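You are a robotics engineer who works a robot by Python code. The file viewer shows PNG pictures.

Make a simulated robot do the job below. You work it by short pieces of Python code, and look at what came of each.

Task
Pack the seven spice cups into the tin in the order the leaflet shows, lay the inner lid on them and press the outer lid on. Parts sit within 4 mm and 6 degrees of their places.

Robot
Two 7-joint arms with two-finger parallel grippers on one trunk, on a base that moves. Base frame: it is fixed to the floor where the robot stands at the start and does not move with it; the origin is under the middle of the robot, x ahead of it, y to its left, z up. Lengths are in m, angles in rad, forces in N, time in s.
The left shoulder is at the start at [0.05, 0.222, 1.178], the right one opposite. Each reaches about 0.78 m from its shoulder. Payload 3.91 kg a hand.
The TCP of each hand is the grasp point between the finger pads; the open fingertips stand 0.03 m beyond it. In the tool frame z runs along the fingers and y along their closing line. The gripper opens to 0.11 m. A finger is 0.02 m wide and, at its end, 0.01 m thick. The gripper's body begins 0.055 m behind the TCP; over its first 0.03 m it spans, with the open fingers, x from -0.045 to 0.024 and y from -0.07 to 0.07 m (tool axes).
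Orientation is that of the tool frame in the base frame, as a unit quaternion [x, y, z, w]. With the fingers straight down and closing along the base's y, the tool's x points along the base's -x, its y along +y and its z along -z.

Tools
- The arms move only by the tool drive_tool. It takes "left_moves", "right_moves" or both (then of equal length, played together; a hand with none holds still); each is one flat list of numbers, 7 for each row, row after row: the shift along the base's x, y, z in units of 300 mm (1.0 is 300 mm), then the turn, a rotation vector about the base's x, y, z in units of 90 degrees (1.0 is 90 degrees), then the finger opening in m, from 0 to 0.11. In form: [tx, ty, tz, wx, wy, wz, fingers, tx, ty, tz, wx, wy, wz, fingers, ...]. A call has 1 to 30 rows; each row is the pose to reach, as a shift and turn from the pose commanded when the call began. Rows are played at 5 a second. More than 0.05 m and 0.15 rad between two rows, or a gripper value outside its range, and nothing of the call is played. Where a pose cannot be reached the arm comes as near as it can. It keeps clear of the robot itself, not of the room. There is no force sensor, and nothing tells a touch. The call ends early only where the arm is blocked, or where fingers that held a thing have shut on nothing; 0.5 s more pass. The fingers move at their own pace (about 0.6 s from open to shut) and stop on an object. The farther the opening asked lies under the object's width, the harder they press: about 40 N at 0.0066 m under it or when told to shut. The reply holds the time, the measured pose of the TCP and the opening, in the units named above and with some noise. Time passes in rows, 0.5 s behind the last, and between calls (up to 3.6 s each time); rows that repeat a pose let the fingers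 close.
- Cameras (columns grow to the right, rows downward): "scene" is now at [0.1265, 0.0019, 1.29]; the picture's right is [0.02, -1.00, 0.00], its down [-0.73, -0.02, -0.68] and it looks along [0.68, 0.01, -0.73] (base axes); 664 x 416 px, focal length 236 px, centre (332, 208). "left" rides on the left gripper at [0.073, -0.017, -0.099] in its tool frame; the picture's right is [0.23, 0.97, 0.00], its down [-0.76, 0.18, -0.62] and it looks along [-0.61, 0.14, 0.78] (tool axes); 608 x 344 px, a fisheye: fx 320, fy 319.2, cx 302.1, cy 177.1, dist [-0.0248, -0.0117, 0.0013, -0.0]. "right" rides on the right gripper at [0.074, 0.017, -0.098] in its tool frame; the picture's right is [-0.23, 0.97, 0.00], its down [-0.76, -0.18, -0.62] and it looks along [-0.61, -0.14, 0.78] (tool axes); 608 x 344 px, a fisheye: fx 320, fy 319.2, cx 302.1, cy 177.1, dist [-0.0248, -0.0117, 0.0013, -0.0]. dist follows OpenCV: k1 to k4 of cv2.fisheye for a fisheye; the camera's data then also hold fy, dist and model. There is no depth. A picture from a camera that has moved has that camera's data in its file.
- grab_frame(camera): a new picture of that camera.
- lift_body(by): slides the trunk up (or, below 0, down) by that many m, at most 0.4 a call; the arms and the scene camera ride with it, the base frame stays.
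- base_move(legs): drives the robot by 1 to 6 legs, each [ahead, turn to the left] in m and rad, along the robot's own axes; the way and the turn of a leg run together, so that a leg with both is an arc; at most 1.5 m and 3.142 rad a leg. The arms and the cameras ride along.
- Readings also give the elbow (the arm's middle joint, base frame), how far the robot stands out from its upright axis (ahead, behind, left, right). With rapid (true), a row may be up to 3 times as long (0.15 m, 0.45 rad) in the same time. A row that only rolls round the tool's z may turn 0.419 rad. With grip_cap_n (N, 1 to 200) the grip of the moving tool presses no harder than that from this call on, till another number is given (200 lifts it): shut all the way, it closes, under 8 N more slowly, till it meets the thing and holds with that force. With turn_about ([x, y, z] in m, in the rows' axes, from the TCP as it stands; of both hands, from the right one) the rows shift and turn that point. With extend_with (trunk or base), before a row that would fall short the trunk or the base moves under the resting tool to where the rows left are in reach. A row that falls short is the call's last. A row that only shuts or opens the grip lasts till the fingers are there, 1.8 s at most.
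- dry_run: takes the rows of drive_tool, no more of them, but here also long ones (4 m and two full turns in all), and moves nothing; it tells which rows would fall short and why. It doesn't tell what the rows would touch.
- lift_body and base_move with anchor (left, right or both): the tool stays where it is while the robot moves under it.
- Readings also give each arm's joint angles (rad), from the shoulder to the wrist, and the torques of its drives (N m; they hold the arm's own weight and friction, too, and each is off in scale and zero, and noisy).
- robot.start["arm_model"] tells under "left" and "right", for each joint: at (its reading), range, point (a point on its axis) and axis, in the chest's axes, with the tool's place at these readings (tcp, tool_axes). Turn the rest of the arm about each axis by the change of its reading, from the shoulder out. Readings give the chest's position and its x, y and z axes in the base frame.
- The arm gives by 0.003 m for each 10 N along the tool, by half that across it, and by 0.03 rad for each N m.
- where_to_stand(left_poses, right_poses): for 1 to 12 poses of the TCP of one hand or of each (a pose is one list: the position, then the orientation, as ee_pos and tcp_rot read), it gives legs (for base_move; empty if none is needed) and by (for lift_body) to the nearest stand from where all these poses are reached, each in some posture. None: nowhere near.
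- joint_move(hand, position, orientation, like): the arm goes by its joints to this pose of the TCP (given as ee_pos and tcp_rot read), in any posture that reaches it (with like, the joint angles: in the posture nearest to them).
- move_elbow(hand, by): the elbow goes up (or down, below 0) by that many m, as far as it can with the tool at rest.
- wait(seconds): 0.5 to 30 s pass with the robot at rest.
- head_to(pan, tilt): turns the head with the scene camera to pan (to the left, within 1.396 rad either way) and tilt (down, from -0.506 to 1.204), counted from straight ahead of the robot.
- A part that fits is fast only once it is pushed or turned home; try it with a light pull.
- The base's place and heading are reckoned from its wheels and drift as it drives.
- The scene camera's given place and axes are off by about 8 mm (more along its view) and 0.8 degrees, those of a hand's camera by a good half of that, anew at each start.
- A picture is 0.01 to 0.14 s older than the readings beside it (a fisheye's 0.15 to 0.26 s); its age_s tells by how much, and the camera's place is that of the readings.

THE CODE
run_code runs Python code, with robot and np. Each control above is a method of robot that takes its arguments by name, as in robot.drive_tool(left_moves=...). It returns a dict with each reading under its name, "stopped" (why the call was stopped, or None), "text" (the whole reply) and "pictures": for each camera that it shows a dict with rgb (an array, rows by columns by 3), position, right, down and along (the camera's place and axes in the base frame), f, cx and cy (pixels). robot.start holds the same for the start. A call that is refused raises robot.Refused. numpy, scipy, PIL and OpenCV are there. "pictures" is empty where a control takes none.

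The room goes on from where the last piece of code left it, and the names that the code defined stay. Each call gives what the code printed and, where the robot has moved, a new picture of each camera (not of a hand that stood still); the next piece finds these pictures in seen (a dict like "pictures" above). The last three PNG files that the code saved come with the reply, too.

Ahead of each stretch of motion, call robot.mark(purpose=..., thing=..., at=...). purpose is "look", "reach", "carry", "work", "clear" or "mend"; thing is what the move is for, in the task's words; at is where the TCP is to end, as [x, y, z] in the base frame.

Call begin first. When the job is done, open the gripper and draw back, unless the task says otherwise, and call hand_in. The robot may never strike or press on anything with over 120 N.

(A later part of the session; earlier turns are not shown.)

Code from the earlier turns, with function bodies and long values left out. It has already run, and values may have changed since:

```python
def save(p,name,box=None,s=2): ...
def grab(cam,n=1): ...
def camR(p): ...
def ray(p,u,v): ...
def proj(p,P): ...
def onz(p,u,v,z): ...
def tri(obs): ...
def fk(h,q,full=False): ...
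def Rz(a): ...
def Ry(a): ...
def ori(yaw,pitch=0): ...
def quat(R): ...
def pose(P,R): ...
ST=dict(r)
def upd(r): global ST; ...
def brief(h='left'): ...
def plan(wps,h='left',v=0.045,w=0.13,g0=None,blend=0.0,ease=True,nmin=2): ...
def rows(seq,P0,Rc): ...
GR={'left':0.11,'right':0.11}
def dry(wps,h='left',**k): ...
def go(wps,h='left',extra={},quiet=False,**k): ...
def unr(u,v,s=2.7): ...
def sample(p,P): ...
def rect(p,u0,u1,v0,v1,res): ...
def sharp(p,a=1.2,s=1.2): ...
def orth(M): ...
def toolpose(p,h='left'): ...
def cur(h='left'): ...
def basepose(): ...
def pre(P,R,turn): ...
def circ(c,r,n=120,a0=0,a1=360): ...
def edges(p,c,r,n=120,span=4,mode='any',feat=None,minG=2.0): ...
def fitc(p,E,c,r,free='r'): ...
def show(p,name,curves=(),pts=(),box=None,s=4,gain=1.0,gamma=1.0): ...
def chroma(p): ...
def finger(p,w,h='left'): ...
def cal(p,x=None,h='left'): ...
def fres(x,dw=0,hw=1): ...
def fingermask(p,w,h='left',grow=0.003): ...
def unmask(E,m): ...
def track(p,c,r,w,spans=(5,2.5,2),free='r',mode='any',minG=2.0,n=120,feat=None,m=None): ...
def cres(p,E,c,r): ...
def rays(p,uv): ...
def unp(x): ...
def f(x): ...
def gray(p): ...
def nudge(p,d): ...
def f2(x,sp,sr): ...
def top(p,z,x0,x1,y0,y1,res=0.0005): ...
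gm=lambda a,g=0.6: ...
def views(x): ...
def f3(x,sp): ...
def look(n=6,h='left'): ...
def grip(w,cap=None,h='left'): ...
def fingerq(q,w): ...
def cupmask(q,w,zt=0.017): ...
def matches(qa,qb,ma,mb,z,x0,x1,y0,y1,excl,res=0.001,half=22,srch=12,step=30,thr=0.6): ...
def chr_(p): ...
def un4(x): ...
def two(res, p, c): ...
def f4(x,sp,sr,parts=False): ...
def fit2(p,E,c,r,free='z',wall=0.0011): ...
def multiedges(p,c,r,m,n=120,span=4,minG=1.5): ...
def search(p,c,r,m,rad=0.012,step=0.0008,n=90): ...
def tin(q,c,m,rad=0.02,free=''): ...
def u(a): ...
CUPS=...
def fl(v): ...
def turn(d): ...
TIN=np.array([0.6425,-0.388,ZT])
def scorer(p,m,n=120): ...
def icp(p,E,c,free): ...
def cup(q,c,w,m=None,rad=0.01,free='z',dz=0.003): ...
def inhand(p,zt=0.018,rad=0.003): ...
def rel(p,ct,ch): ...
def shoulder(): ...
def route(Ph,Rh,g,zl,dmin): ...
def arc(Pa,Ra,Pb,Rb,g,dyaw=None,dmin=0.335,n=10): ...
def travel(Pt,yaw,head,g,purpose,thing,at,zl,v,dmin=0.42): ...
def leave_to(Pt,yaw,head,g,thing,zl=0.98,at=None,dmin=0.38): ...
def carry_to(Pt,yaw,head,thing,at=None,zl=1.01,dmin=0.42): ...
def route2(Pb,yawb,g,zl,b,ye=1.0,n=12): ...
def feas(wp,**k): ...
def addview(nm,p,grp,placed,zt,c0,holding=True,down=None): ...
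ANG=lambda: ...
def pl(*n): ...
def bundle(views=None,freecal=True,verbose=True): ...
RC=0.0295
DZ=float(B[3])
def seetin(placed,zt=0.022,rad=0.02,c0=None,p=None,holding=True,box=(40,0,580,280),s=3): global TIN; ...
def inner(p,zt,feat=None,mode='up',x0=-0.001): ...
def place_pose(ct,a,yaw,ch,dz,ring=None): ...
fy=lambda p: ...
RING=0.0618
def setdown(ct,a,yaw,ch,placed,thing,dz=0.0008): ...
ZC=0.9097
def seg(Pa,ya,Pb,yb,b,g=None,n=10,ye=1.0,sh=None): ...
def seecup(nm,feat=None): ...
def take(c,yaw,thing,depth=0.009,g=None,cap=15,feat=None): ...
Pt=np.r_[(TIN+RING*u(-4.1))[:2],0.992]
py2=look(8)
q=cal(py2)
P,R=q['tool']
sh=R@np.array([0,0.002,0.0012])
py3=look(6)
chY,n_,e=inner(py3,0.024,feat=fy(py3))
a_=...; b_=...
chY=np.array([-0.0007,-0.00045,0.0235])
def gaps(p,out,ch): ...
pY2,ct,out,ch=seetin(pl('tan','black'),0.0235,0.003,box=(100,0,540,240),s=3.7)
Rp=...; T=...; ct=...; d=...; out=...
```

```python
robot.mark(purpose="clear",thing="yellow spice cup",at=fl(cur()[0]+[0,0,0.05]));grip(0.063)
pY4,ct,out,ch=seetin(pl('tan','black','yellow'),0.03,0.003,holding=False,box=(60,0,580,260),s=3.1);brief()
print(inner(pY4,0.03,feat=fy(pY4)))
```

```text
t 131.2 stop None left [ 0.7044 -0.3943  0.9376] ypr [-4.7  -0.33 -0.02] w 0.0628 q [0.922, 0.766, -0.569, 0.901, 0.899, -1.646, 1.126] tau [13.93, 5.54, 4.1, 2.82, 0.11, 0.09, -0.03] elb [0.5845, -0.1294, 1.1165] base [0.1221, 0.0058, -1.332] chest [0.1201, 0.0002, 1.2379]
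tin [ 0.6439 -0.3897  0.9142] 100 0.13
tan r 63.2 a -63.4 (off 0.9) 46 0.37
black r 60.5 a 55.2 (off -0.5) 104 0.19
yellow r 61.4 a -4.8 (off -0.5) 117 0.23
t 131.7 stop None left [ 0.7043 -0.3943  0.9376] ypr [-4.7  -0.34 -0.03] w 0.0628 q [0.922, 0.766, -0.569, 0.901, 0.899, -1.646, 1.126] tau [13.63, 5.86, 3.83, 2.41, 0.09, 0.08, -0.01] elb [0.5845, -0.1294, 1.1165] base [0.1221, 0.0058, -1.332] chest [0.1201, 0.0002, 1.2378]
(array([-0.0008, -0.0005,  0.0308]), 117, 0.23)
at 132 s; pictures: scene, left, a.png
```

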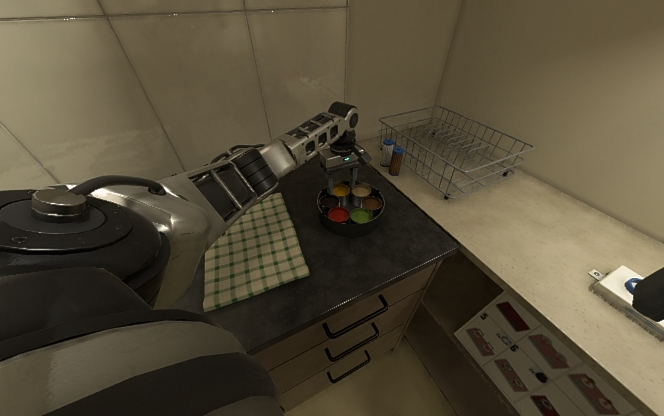

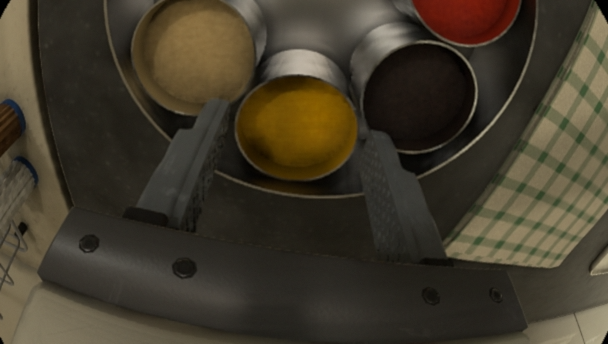

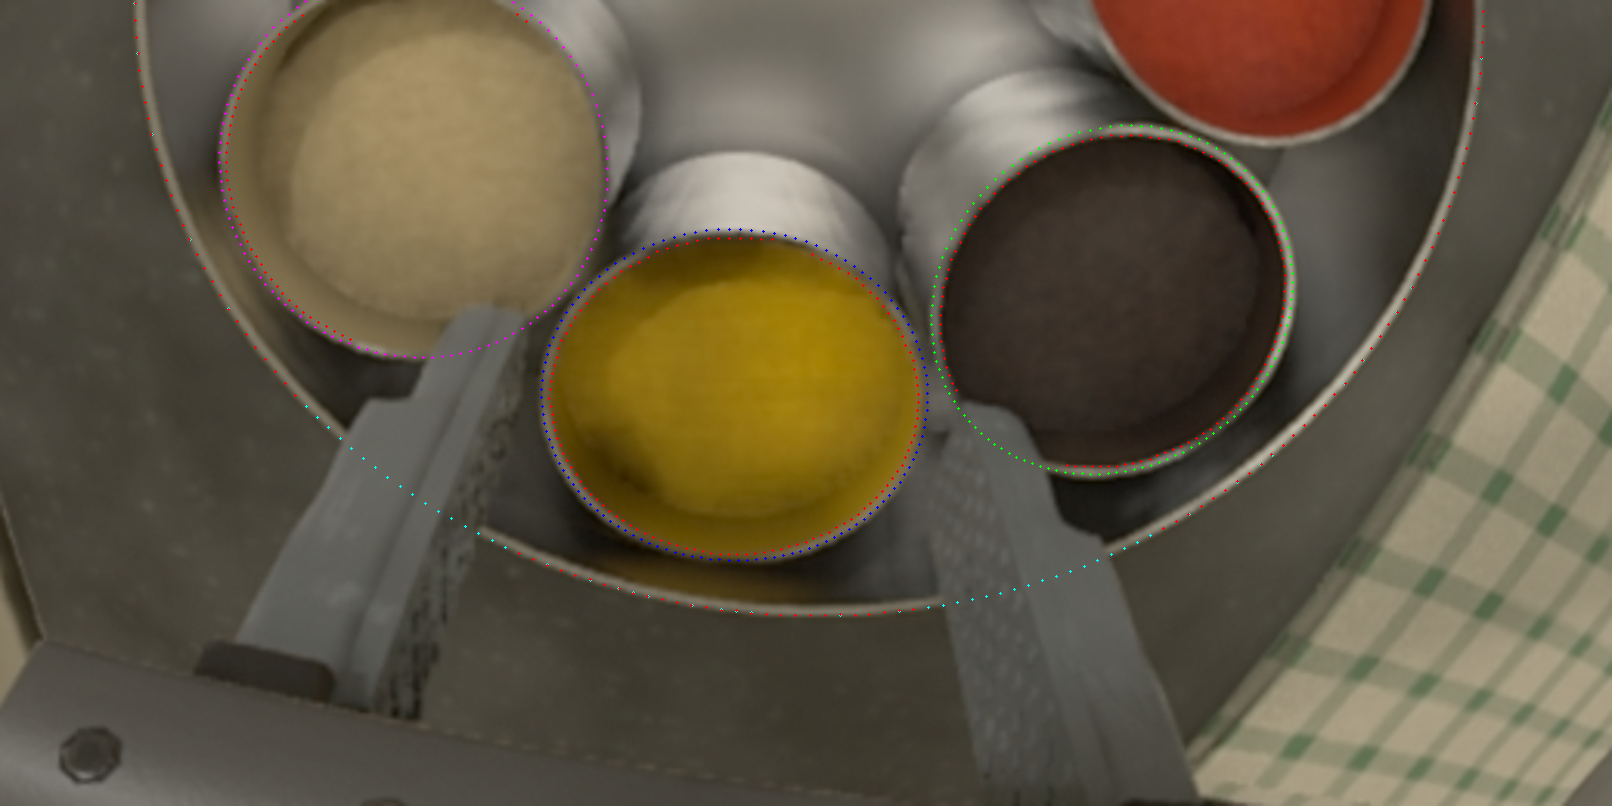

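```python
Pw=np.r_[CUPS['white'],0.985];d_=-62-basepose()[1];Pp,_=pre(Pw,ori(0),d_);Pq,_=pre(np.r_[TIN[:2],0.994],ori(0),d_);Pz,_=pre([0.52,-0.43,0.99],ori(0),d_)
for b1 in(0.0,0.04,0.08):
    w1=route2(Pp,-20-d_,0.072,0.982,b1)
    w2=w1+[(Pp-[0,0,.05],None,None),(Pp+[0,0,.01],None,None)]+seg(Pp+[0,0,.01],-20-d_,Pq,-34-d_,0.02)+[(Pq-[0,0,.057],None,None)]
    a_,b_=feas(w1,blend=0.45),feas(w2+[(Pz,None,None)],v=0.07,w=0.3);print(b1,a_,b_)
    if a_=='ok'==b_:
        robot.mark(purpose="reach",thing="white spice cup",at=fl(np.r_[CUPS['white'],0.933]))
        go(w1,blend=0.45);turn(d_)
        pw=look(8);q=cal(pw);cw,E,e=cup(q,np.r_[CUPS['white'],0.909],pw['w'],rad=0.012,free='');print(cw,len(E),e,cup(q,cw,pw['w'],rad=0)[0])
        show(q,'a.png',[circ(cw,RC),circ(cw-[0,0,.0396],RC)],[E],box=(200,10,400,160),s=7);break
```

```text
0.0 ok ok
t 134.7 stop None left [0.6608 0.0234 0.9849] ypr [-34.09   0.33  -0.21] w 0.0724 q [0.513, 2.344, -1.503, 2.126, 1.951, -0.611, 0.344] tau [0.63, 9.04, 3.16, -2.21, 0.08, 0.1, -0.02] elb [0.5457, 0.1471, 1.4085] base [0.1221, 0.0058, -1.332] chest [0.1202, 0.0002, 1.2375]
t 136.3 stop None left [0.6368 0.1578 0.985 ] ypr [-19.48   0.4   -0.1 ] w 0.0724 q [0.511, 2.344, -1.503, 2.124, 1.951, -0.613, 0.344] tau [0.15, 8.97, 3.28, -2.0, 0.02, 0.04, 0.01] elb [0.4962, 0.2507, 1.4074] base [0.1228, -0.0014, -1.074] chest [0.1201, 0.0003, 1.2375]
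[0.6393 0.1555 0.909 ] 174 0.3193837989397019 [0.6394 0.1555 0.9088]
at 137 s; pictures: scene, right, left, a.png
```

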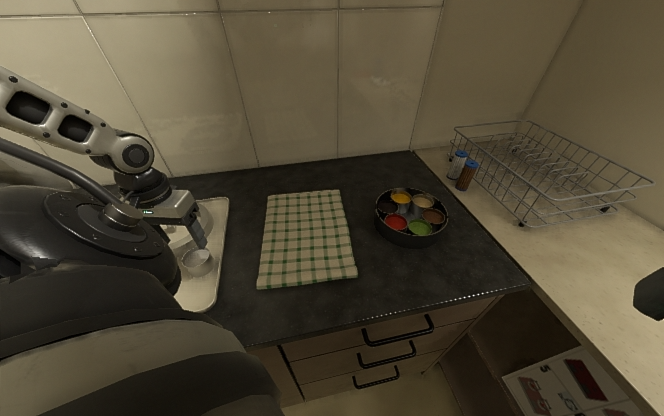

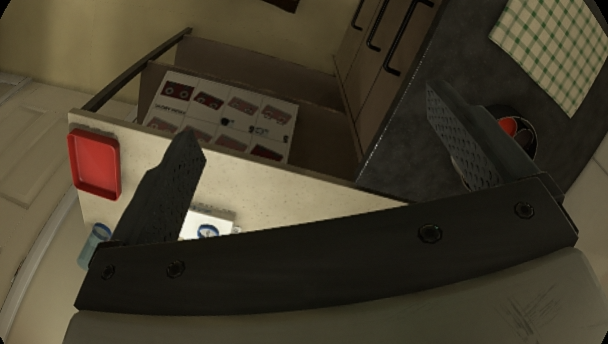

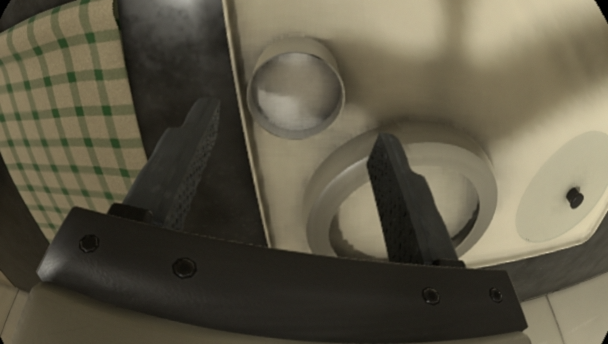

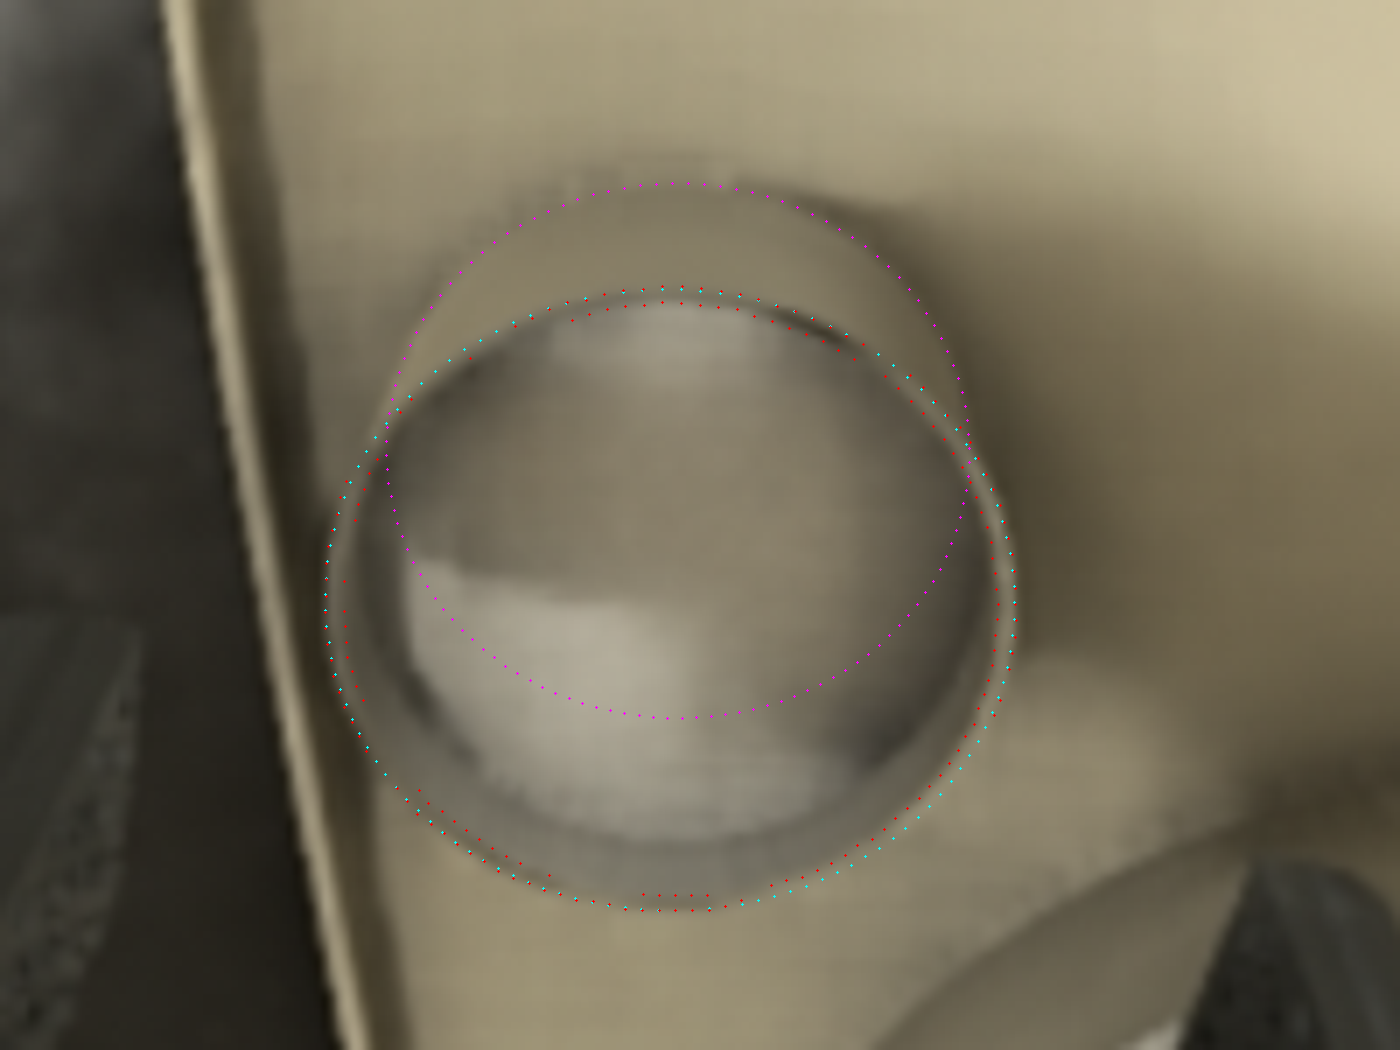

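```python
WALL=0.0014
T=np.r_[cw[:2],0.9088+0.0237]
robot.mark(purpose="reach",thing="white spice cup",at=fl(T))
go([(T+[0,0,0.025],ori(-20),None),(T,None,None)],v=0.018,blend=0.4)
pw2=look(8);chW,E,e=inhand(pw2,0.0237);print(chW,len(E),e)
q=cal(pw2);P,R=q['tool'];show(q,'a.png',[circ(P+R@chW,RC),circ(P+R@chW-[0,0,.0396],RC)],[E],box=(180,40,420,220),s=6)
if abs(chW[0])<0.002 and abs(chW[1]+.0005)<0.002 and 0.022<chW[2]<0.0248 and e<0.4:
    grip(0.0,15)
```

```text
t 138.1 stop None left [0.6398 0.1561 0.9324] ypr [-19.85  -0.11  -0.1 ] w 0.0724 q [0.438, 2.182, -1.555, 2.065, 1.815, -0.464, 0.469] tau [0.9, 10.56, 2.37, -1.66, -0.01, 0.13, 0.03] elb [0.532, 0.2424, 1.3778] base [0.1228, -0.0014, -1.072] chest [0.1202, 0.0002, 1.2375]
[-0.0006  0.0001  0.0238] 192 0.26436450848775334
t 140.3 stop None left [0.6397 0.1565 0.9326] ypr [-19.85  -0.12  -0.08] w 0.0576 q [0.44, 2.183, -1.555, 2.066, 1.815, -0.464, 0.468] tau [1.48, 10.38, 2.5, -1.72, 0.13, 0.04, -0.04] elb [0.532, 0.2424, 1.3778] base [0.1228, -0.0014, -1.072] chest [0.1201, 0.0003, 1.2375]
at 140 s; pictures: scene, left, a.png
```

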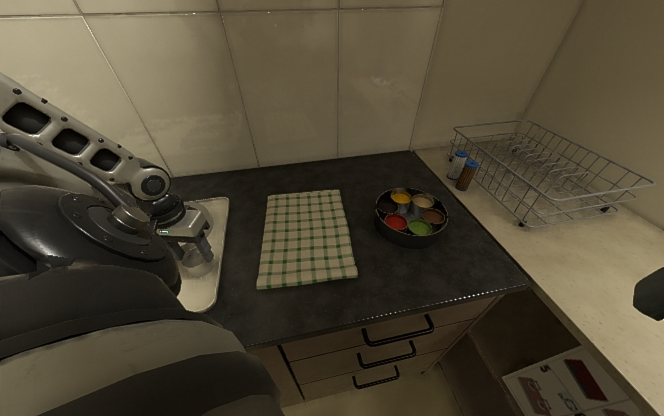

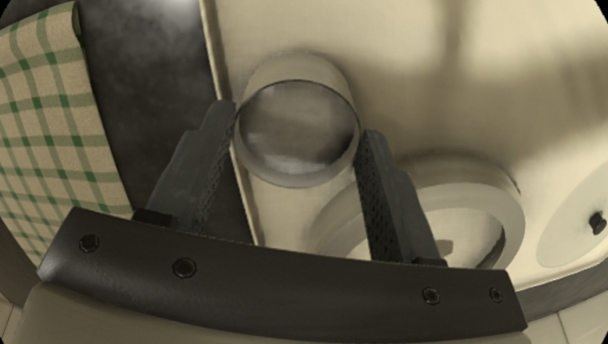

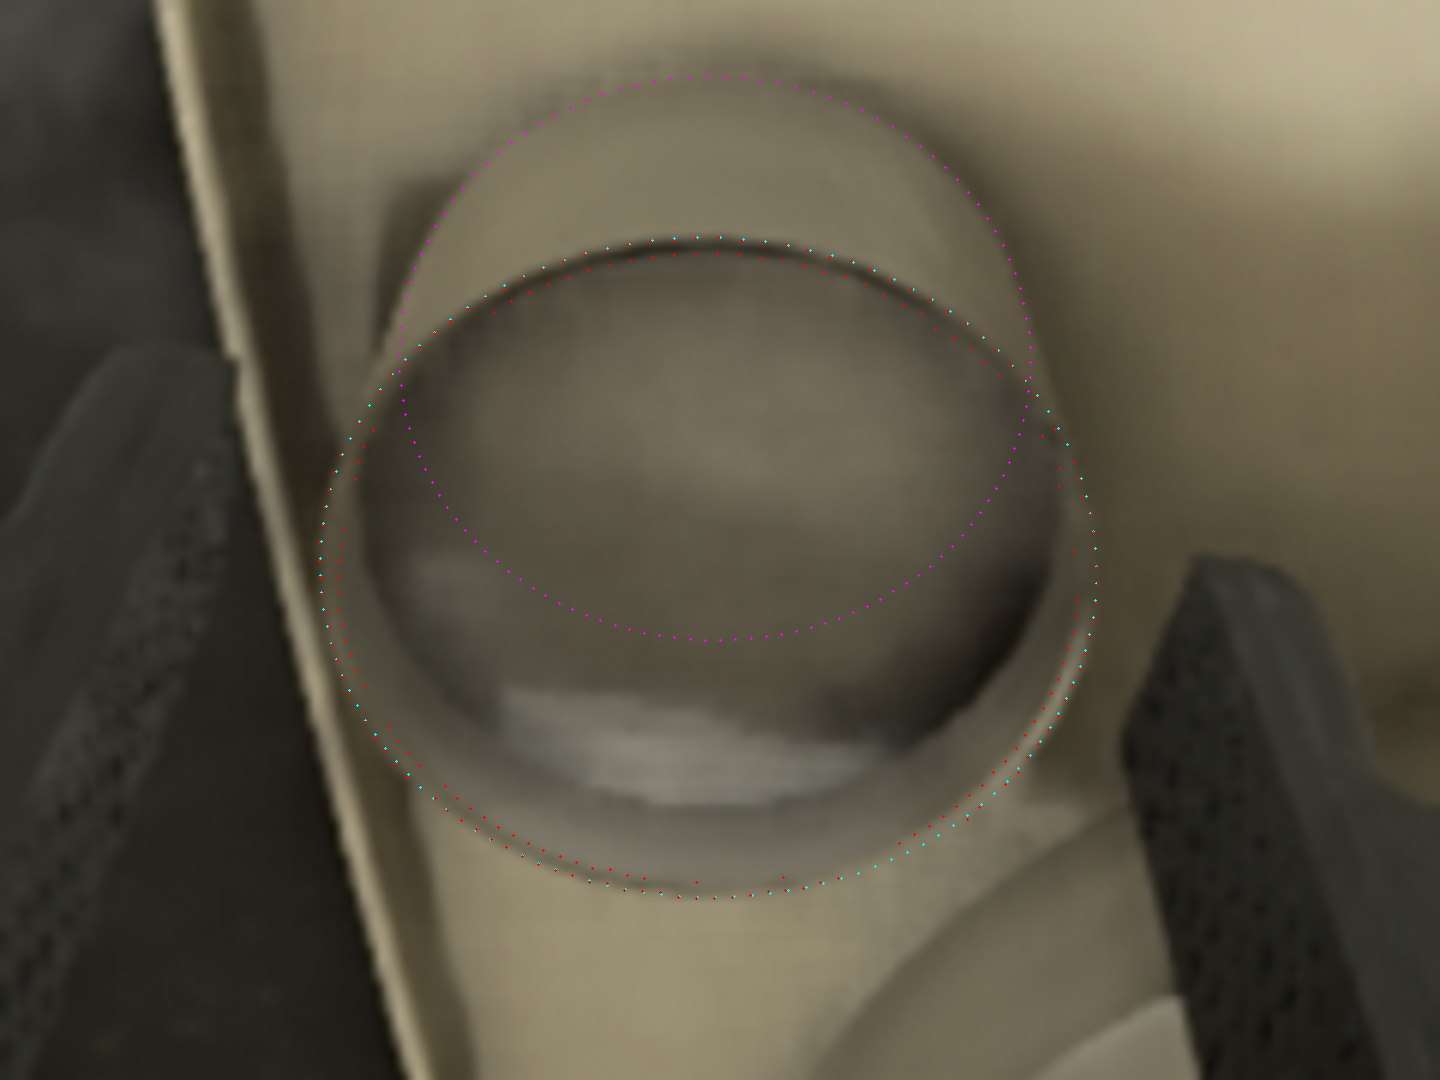

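```python
Pt=np.r_[TIN[:2],0.994]
for b in(0.03,0.06,0.1):
    wp=route2(Pt,-34,None,0.998,b)
    a_,b_=feas(wp+[(Pt-[0,0,0.058],None,None)],blend=0.45,v=0.038),feas(wp+[([0.52,-0.43,0.99],None,None)],blend=0.45,v=0.04);print(b,a_,b_)
    if a_=='ok'==b_:
        robot.mark(purpose="carry",thing="white spice cup",at=fl([Pt[0],Pt[1],0.938]))
        go(wp,blend=0.45,v=0.038)
        pW,ct,out,ch=seetin(pl('tan','brown','green','red','black','yellow'),0.0238,0.008,box=(140,0,480,220),s=4.8);a_=inhand(pW,0.0238);print(a_[0],a_[2]);break
```

```text
0.03 ok ok
t 144.6 stop None left [ 0.6443 -0.3908  0.9926] ypr [-34.18  -0.15   0.29] w 0.0576 q [1.182, 0.422, -0.82, 0.871, 0.913, -1.745, 0.735] tau [16.49, 1.98, 3.92, 2.87, 0.05, 0.13, 0.0] elb [0.5593, -0.1173, 1.1456] base [0.1228, -0.0014, -1.072] chest [0.1201, 0.0002, 1.2383]
tin [ 0.6427 -0.3902  0.9142] 118 0.17
tan r 61.3 a -61.8 (off 2.5) 16 0.29
brown r 59.8 a -123.8 (off 0.5) 104 0.24
green r 60.4 a 174.4 (off -1.3) 54 0.21
red r 61.3 a 115.0 (off -0.7) 74 0.19
black r 60.4 a 55.4 (off -0.3) 76 0.28
yellow r 60.5 a -4.9 (off -0.6) 20 0.36
held [-0.0022 -0.0005  0.0219] 19 0.49 r 3.7 a -31.6 dz 58.0
[ 0.0009 -0.0007  0.0205] 0.3381737025335337
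at 145 s; pictures: scene, left, a.png
```

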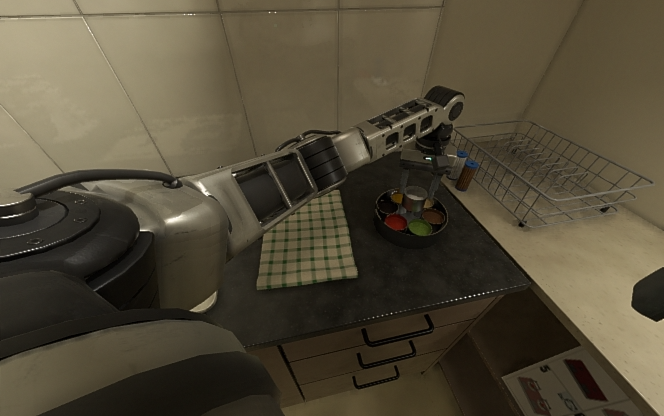

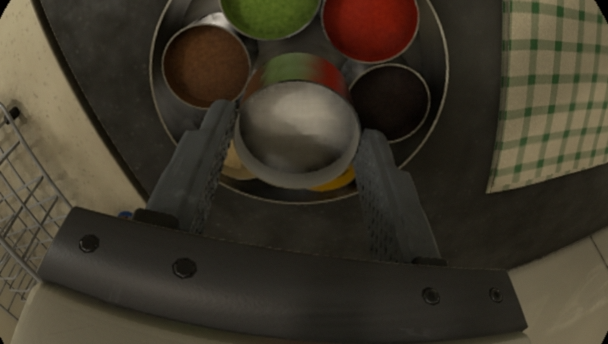

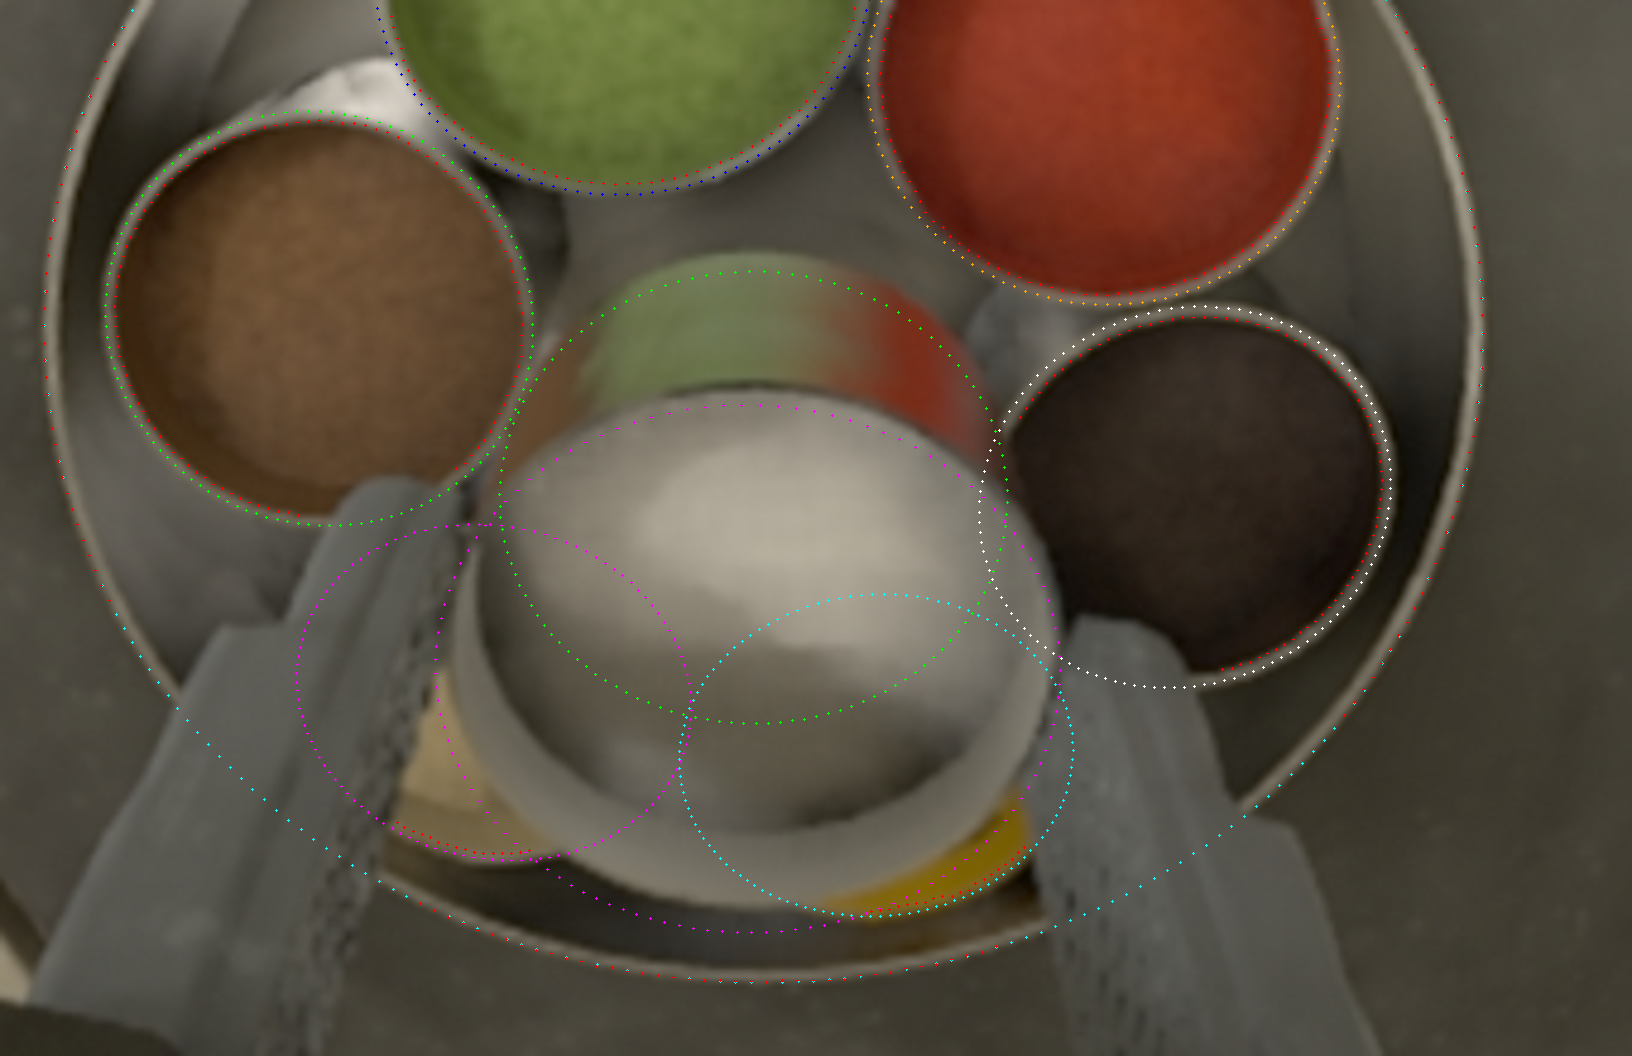

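```python
chW=np.array([-0.0005,-0.0005,0.0237]);OFF=np.array([0.00055,0.0,0])
T,Rp=place_pose(ct+OFF,None,-34,chW,0.047)
robot.mark(purpose="carry",thing="white spice cup",at=fl(T-[0,0,0.04]))
go([(T+[0,0,0.007],Rp,None),(T,None,None)],v=0.008)
pW2,ct,out,ch=seetin(pl('brown','green','red','black'),0.0238,0.003);gaps(pW2,out,chW);d=rel(pW2,ct,chW);brief()
q=cal(pW2);P,R=q['tool'];show(q,'a.png',[circ(P+R@chW,RC),circ(P+R@(chW+[0,0,.0396]),RC)]+[circ(v[2],RC) for v in out.values()],[],box=(180,20,420,210),s=6.5,gamma=0.7)
```

```text
t 146.3 stop None left [ 0.6431 -0.3898  0.9768] ypr [-34.05   0.08  -0.12] w 0.0576 q [1.154, 0.421, -0.817, 0.862, 0.909, -1.714, 0.73] tau [16.47, 0.97, 3.78, 2.47, 0.05, 0.14, -0.05] elb [0.5552, -0.1166, 1.1397] base [0.1228, -0.0014, -1.072] chest [0.1201, 0.0001, 1.2383]
tin [ 0.6432 -0.3898  0.9142] 121 0.16
brown r 59.8 a -123.7 (off 0.6) 80 0.22
green r 60.3 a 174.5 (off -1.2) 59 0.2
red r 61.3 a 115.1 (off -0.6) 80 0.13
black r 60.4 a 55.5 (off -0.2) 71 0.27
held [-0.0016 -0.0004  0.0302] 42 0.43 r 1.5 a -51.5 dz 32.7
{'brown': 0.3, 'green': 1.2, 'red': 2.8, 'black': 2.0}
held r 0.6 a -97.6 dz 39.2 [-0.0001 -0.0006  0.0392]
t 146.8 stop None left [ 0.643  -0.3897  0.9771] ypr [-34.07   0.08  -0.12] w 0.0576 q [1.154, 0.421, -0.817, 0.862, 0.909, -1.714, 0.73] tau [16.74, 1.26, 4.02, 2.83, 0.11, 0.01, -0.03] elb [0.5552, -0.1166, 1.1397] base [0.1228, -0.0014, -1.072] chest [0.1202, 0.0002, 1.2383]
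at 147 s; pictures: scene, left, a.png
```

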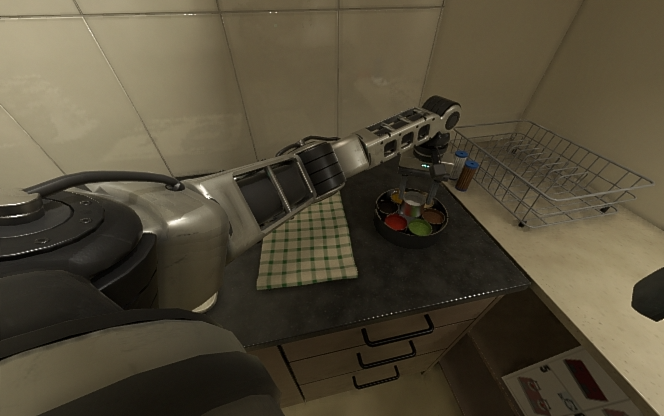

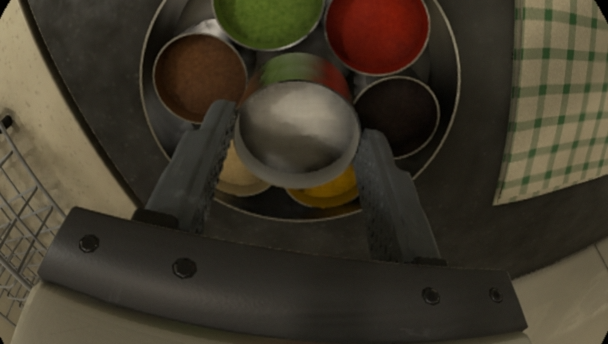

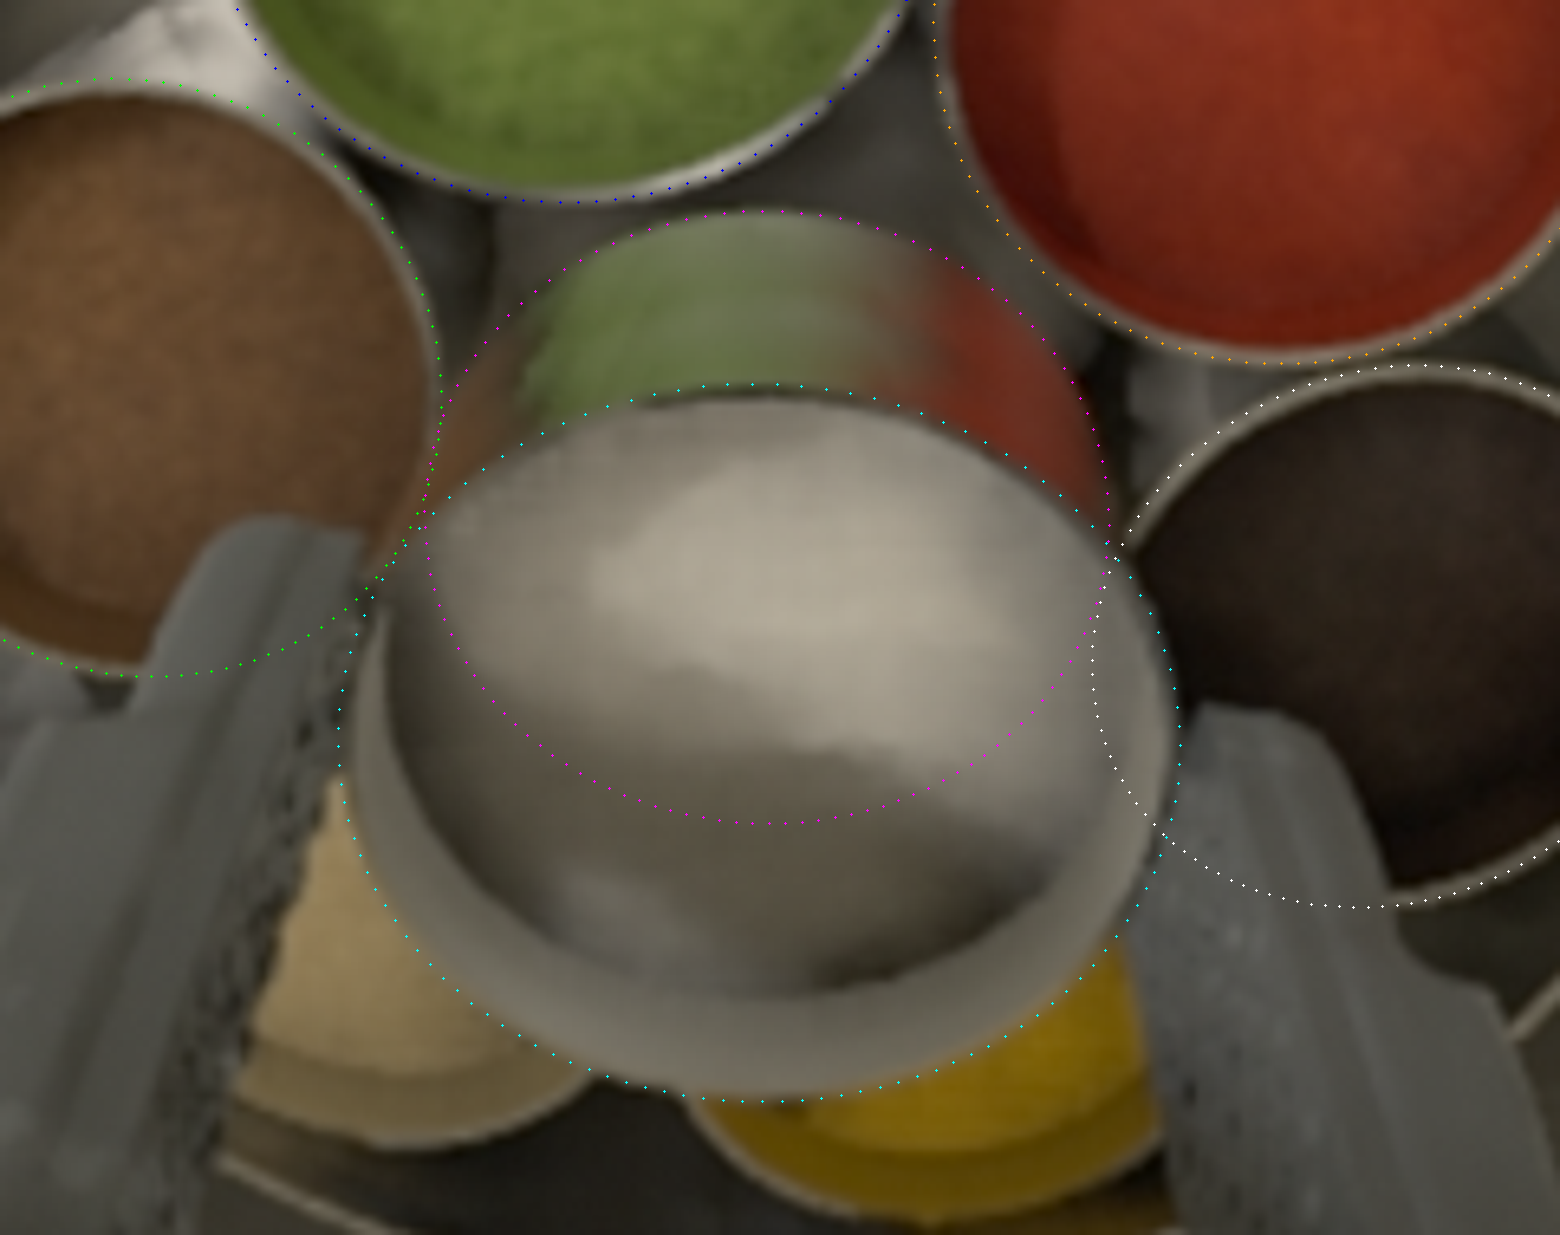

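```python
P,R=cur();sh=0.0009*u(55)
go([(P+sh-[0,0,0.002],None,None),(P+sh-[0,0,0.010],None,None)],v=0.004)
pW3,ct,out,ch=seetin(pl('brown','green','red','black'),0.0238,0.003);gaps(pW3,out,chW);d=rel(pW3,ct,chW);brief()
q=cal(pW3);P,R=q['tool'];show(q,'a.png',[circ(P+R@chW,RC),circ(P+R@(chW+[0,0,.0396]),RC)]+[circ(v[2],RC) for v in out.values()],[],box=(180,20,420,210),s=6.5,gamma=0.7)
```

```text
t 148.3 stop None left [ 0.643  -0.3892  0.9673] ypr [-34.17  -0.11   0.05] w 0.0576 q [1.138, 0.417, -0.819, 0.853, 0.902, -1.691, 0.724] tau [17.26, 1.6, 4.15, 3.18, 0.11, -0.03, 0.0] elb [0.5547, -0.1138, 1.134] base [0.1228, -0.0014, -1.072] chest [0.1202, 0.0002, 1.2383]
tin [ 0.6426 -0.3897  0.9144] 123 0.17
brown r 59.9 a -123.8 (off 0.5) 85 0.18
green r 60.2 a 174.5 (off -1.2) 61 0.24
red r 61.3 a 115.0 (off -0.7) 81 0.14
black r 60.4 a 55.4 (off -0.3) 68 0.21
held [-0.0017 -0.0005  0.0304] 43 0.51 r 2.0 a -27.6 dz 22.8
{'brown': 1.0, 'green': 2.0, 'red': 2.8, 'black': 1.3}
held r 0.8 a -20.5 dz 29.5 [ 0.0007 -0.0003  0.0295]
t 148.8 stop None left [ 0.6431 -0.3893  0.9676] ypr [-34.17  -0.13   0.05] w 0.0576 q [1.138, 0.417, -0.819, 0.853, 0.902, -1.691, 0.724] tau [16.79, 1.07, 4.07, 2.4, 0.08, 0.1, -0.06] elb [0.5563, -0.1137, 1.1338] base [0.1228, -0.0014, -1.072] chest [0.1202, 0.0002, 1.2383]
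at 149 s; pictures: scene, left, a.png
```

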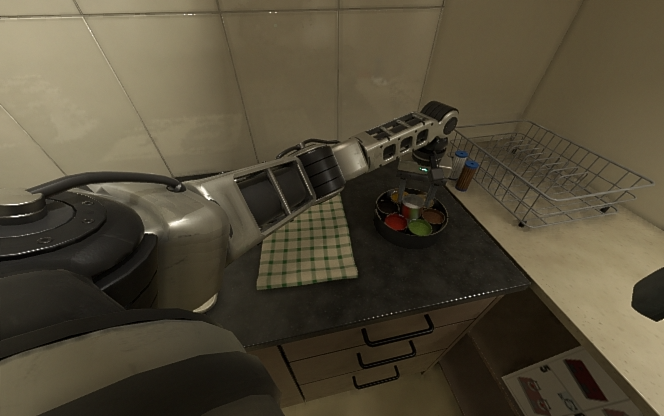

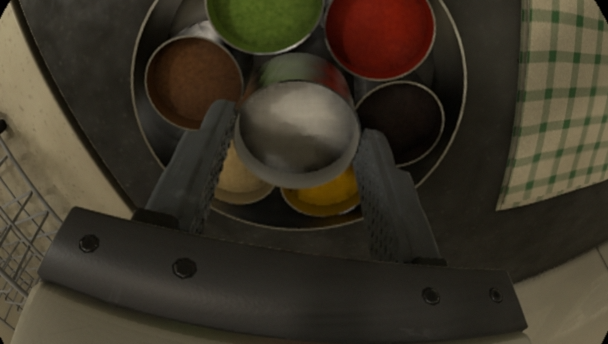

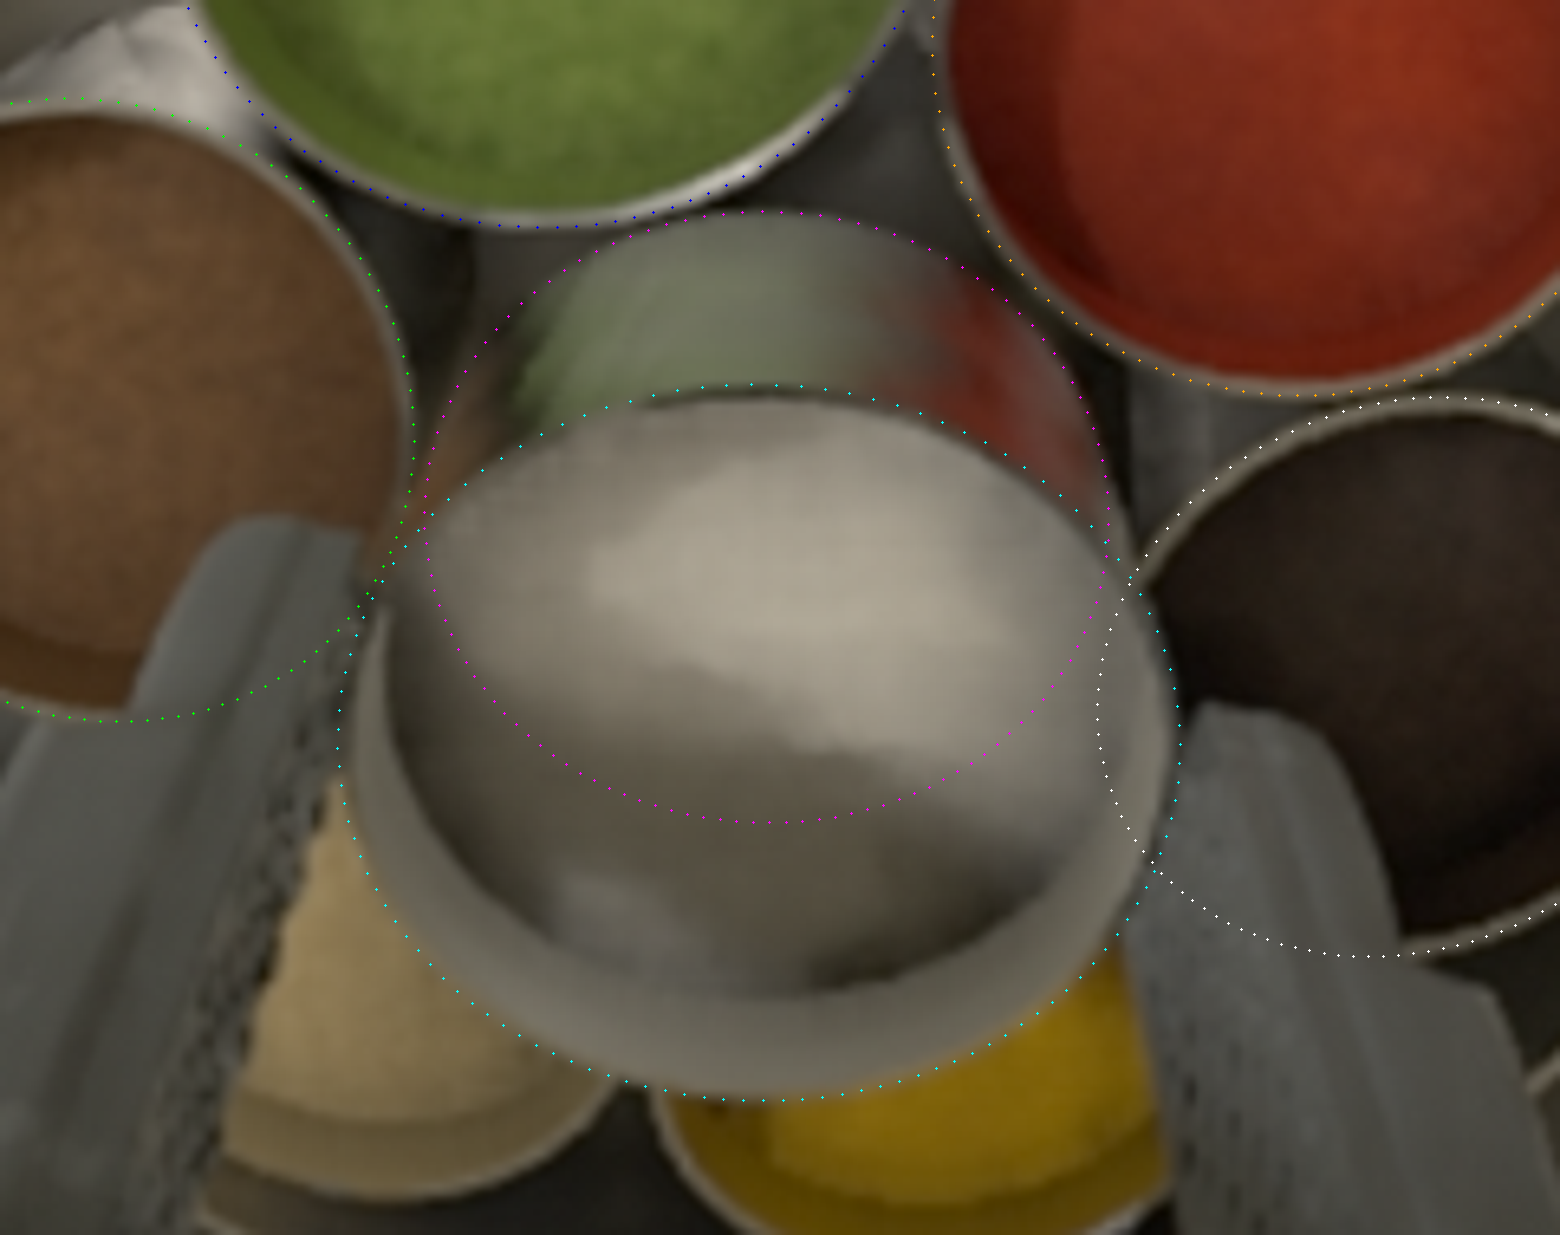

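```python
P,R=cur()
go([(P+[-0.0001,0.0001,-0.0293],None,None)],v=0.008)
pW4,ct,out,ch=seetin(pl('brown','green','red','black'),0.0238,0.003);gaps(pW4,out,chW);d=rel(pW4,ct,chW);brief()
if np.linalg.norm(d[:2])<0.0018 and d[2]<0.002:
    robot.mark(purpose="clear",thing="white spice cup",at=fl(cur()[0]+[0,0,0.05]));grip(0.063)
    pW5,ct,out,ch=seetin(pl('tan','brown','green','red','black','yellow'),0.03,0.003,holding=False)
    c_,E,e=inhand(pW5,0.031);d=rel(pW5,ct,c_);print(c_,e)
    q=cal(pW5);P,R=q['tool'];show(q,'a.png',[circ(P+R@c_,RC),circ(ct+[0,0,DZ],RC)]+[circ(v[2],RC) for v in out.values()],[],box=(90,0,510,270),s=3.9,gamma=0.7)
```

```text
t 150.4 stop None left [ 0.6437 -0.3888  0.9386] ypr [-34.11  -0.05  -0.06] w 0.0576 q [1.103, 0.398, -0.824, 0.803, 0.885, -1.627, 0.703] tau [16.15, 1.25, 3.61, 2.86, 0.09, 0.1, -0.06] elb [0.5498, -0.1153, 1.1232] base [0.1228, -0.0014, -1.072] chest [0.1202, 0.0002, 1.2383]
tin [ 0.6436 -0.3891  0.9148] 89 0.18
brown r 60.0 a -123.6 (off 0.7) 73 0.23
green r 60.1 a 174.7 (off -1.0) 40 0.29
red r 61.2 a 114.9 (off -0.8) 79 0.18
black r 60.6 a 55.5 (off -0.2) 65 0.2
held [-0.0013 -0.0003  0.0298] 38 0.45 r 1.2 a -29.8 dz -6.0
{'brown': 0.8, 'green': 1.4, 'red': 2.6, 'black': 1.7}
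held r 0.4 a -52.4 dz 0.1 [ 0.0003 -0.0003  0.0001]
t 150.9 stop None left [ 0.6437 -0.3887  0.9386] ypr [-34.11  -0.04  -0.08] w 0.0576 q [1.103, 0.398, -0.824, 0.803, 0.885, -1.627, 0.703] tau [16.57, 0.9, 3.54, 2.46, 0.06, 0.14, -0.08] elb [0.5498, -0.1153, 1.1232] base [0.1228, -0.0014, -1.072] chest [0.1202, 0.0002, 1.2383]
t 151.5 stop None left [ 0.6438 -0.3888  0.9385] ypr [-34.11  -0.04  -0.08] w 0.0634 q [1.103, 0.398, -0.824, 0.803, 0.885, -1.625, 0.703] tau [16.57, 1.45, 3.62, 2.73, 0.11, 0.04, -0.04] elb [0.5498, -0.1153, 1.1232] base [0.1228, -0.0014, -1.072] chest [0.1201, 0.0002, 1.2383]
tin [ 0.6434 -0.3892  0.9149] 85 0.16
tan r 62.7 a -63.1 (off 1.2) 53 0.22
brown r 59.9 a -123.6 (off 0.7) 80 0.26
green r 60.1 a 174.7 (off -1.0) 54 0.32
red r 61.2 a 114.9 (off -0.8) 88 0.17
black r 60.5 a 55.4 (off -0.3) 73 0.3
yellow r 61.8 a -4.4 (off -0.1) 58 0.23
held r 0.1 a -29.7 dz -5.9 [ 0.0001 -0.0001 -0.0059]
[-0.0001 -0.0004  0.0295] 0.2989892302814331
at 152 s; pictures: scene, left, a.png
```

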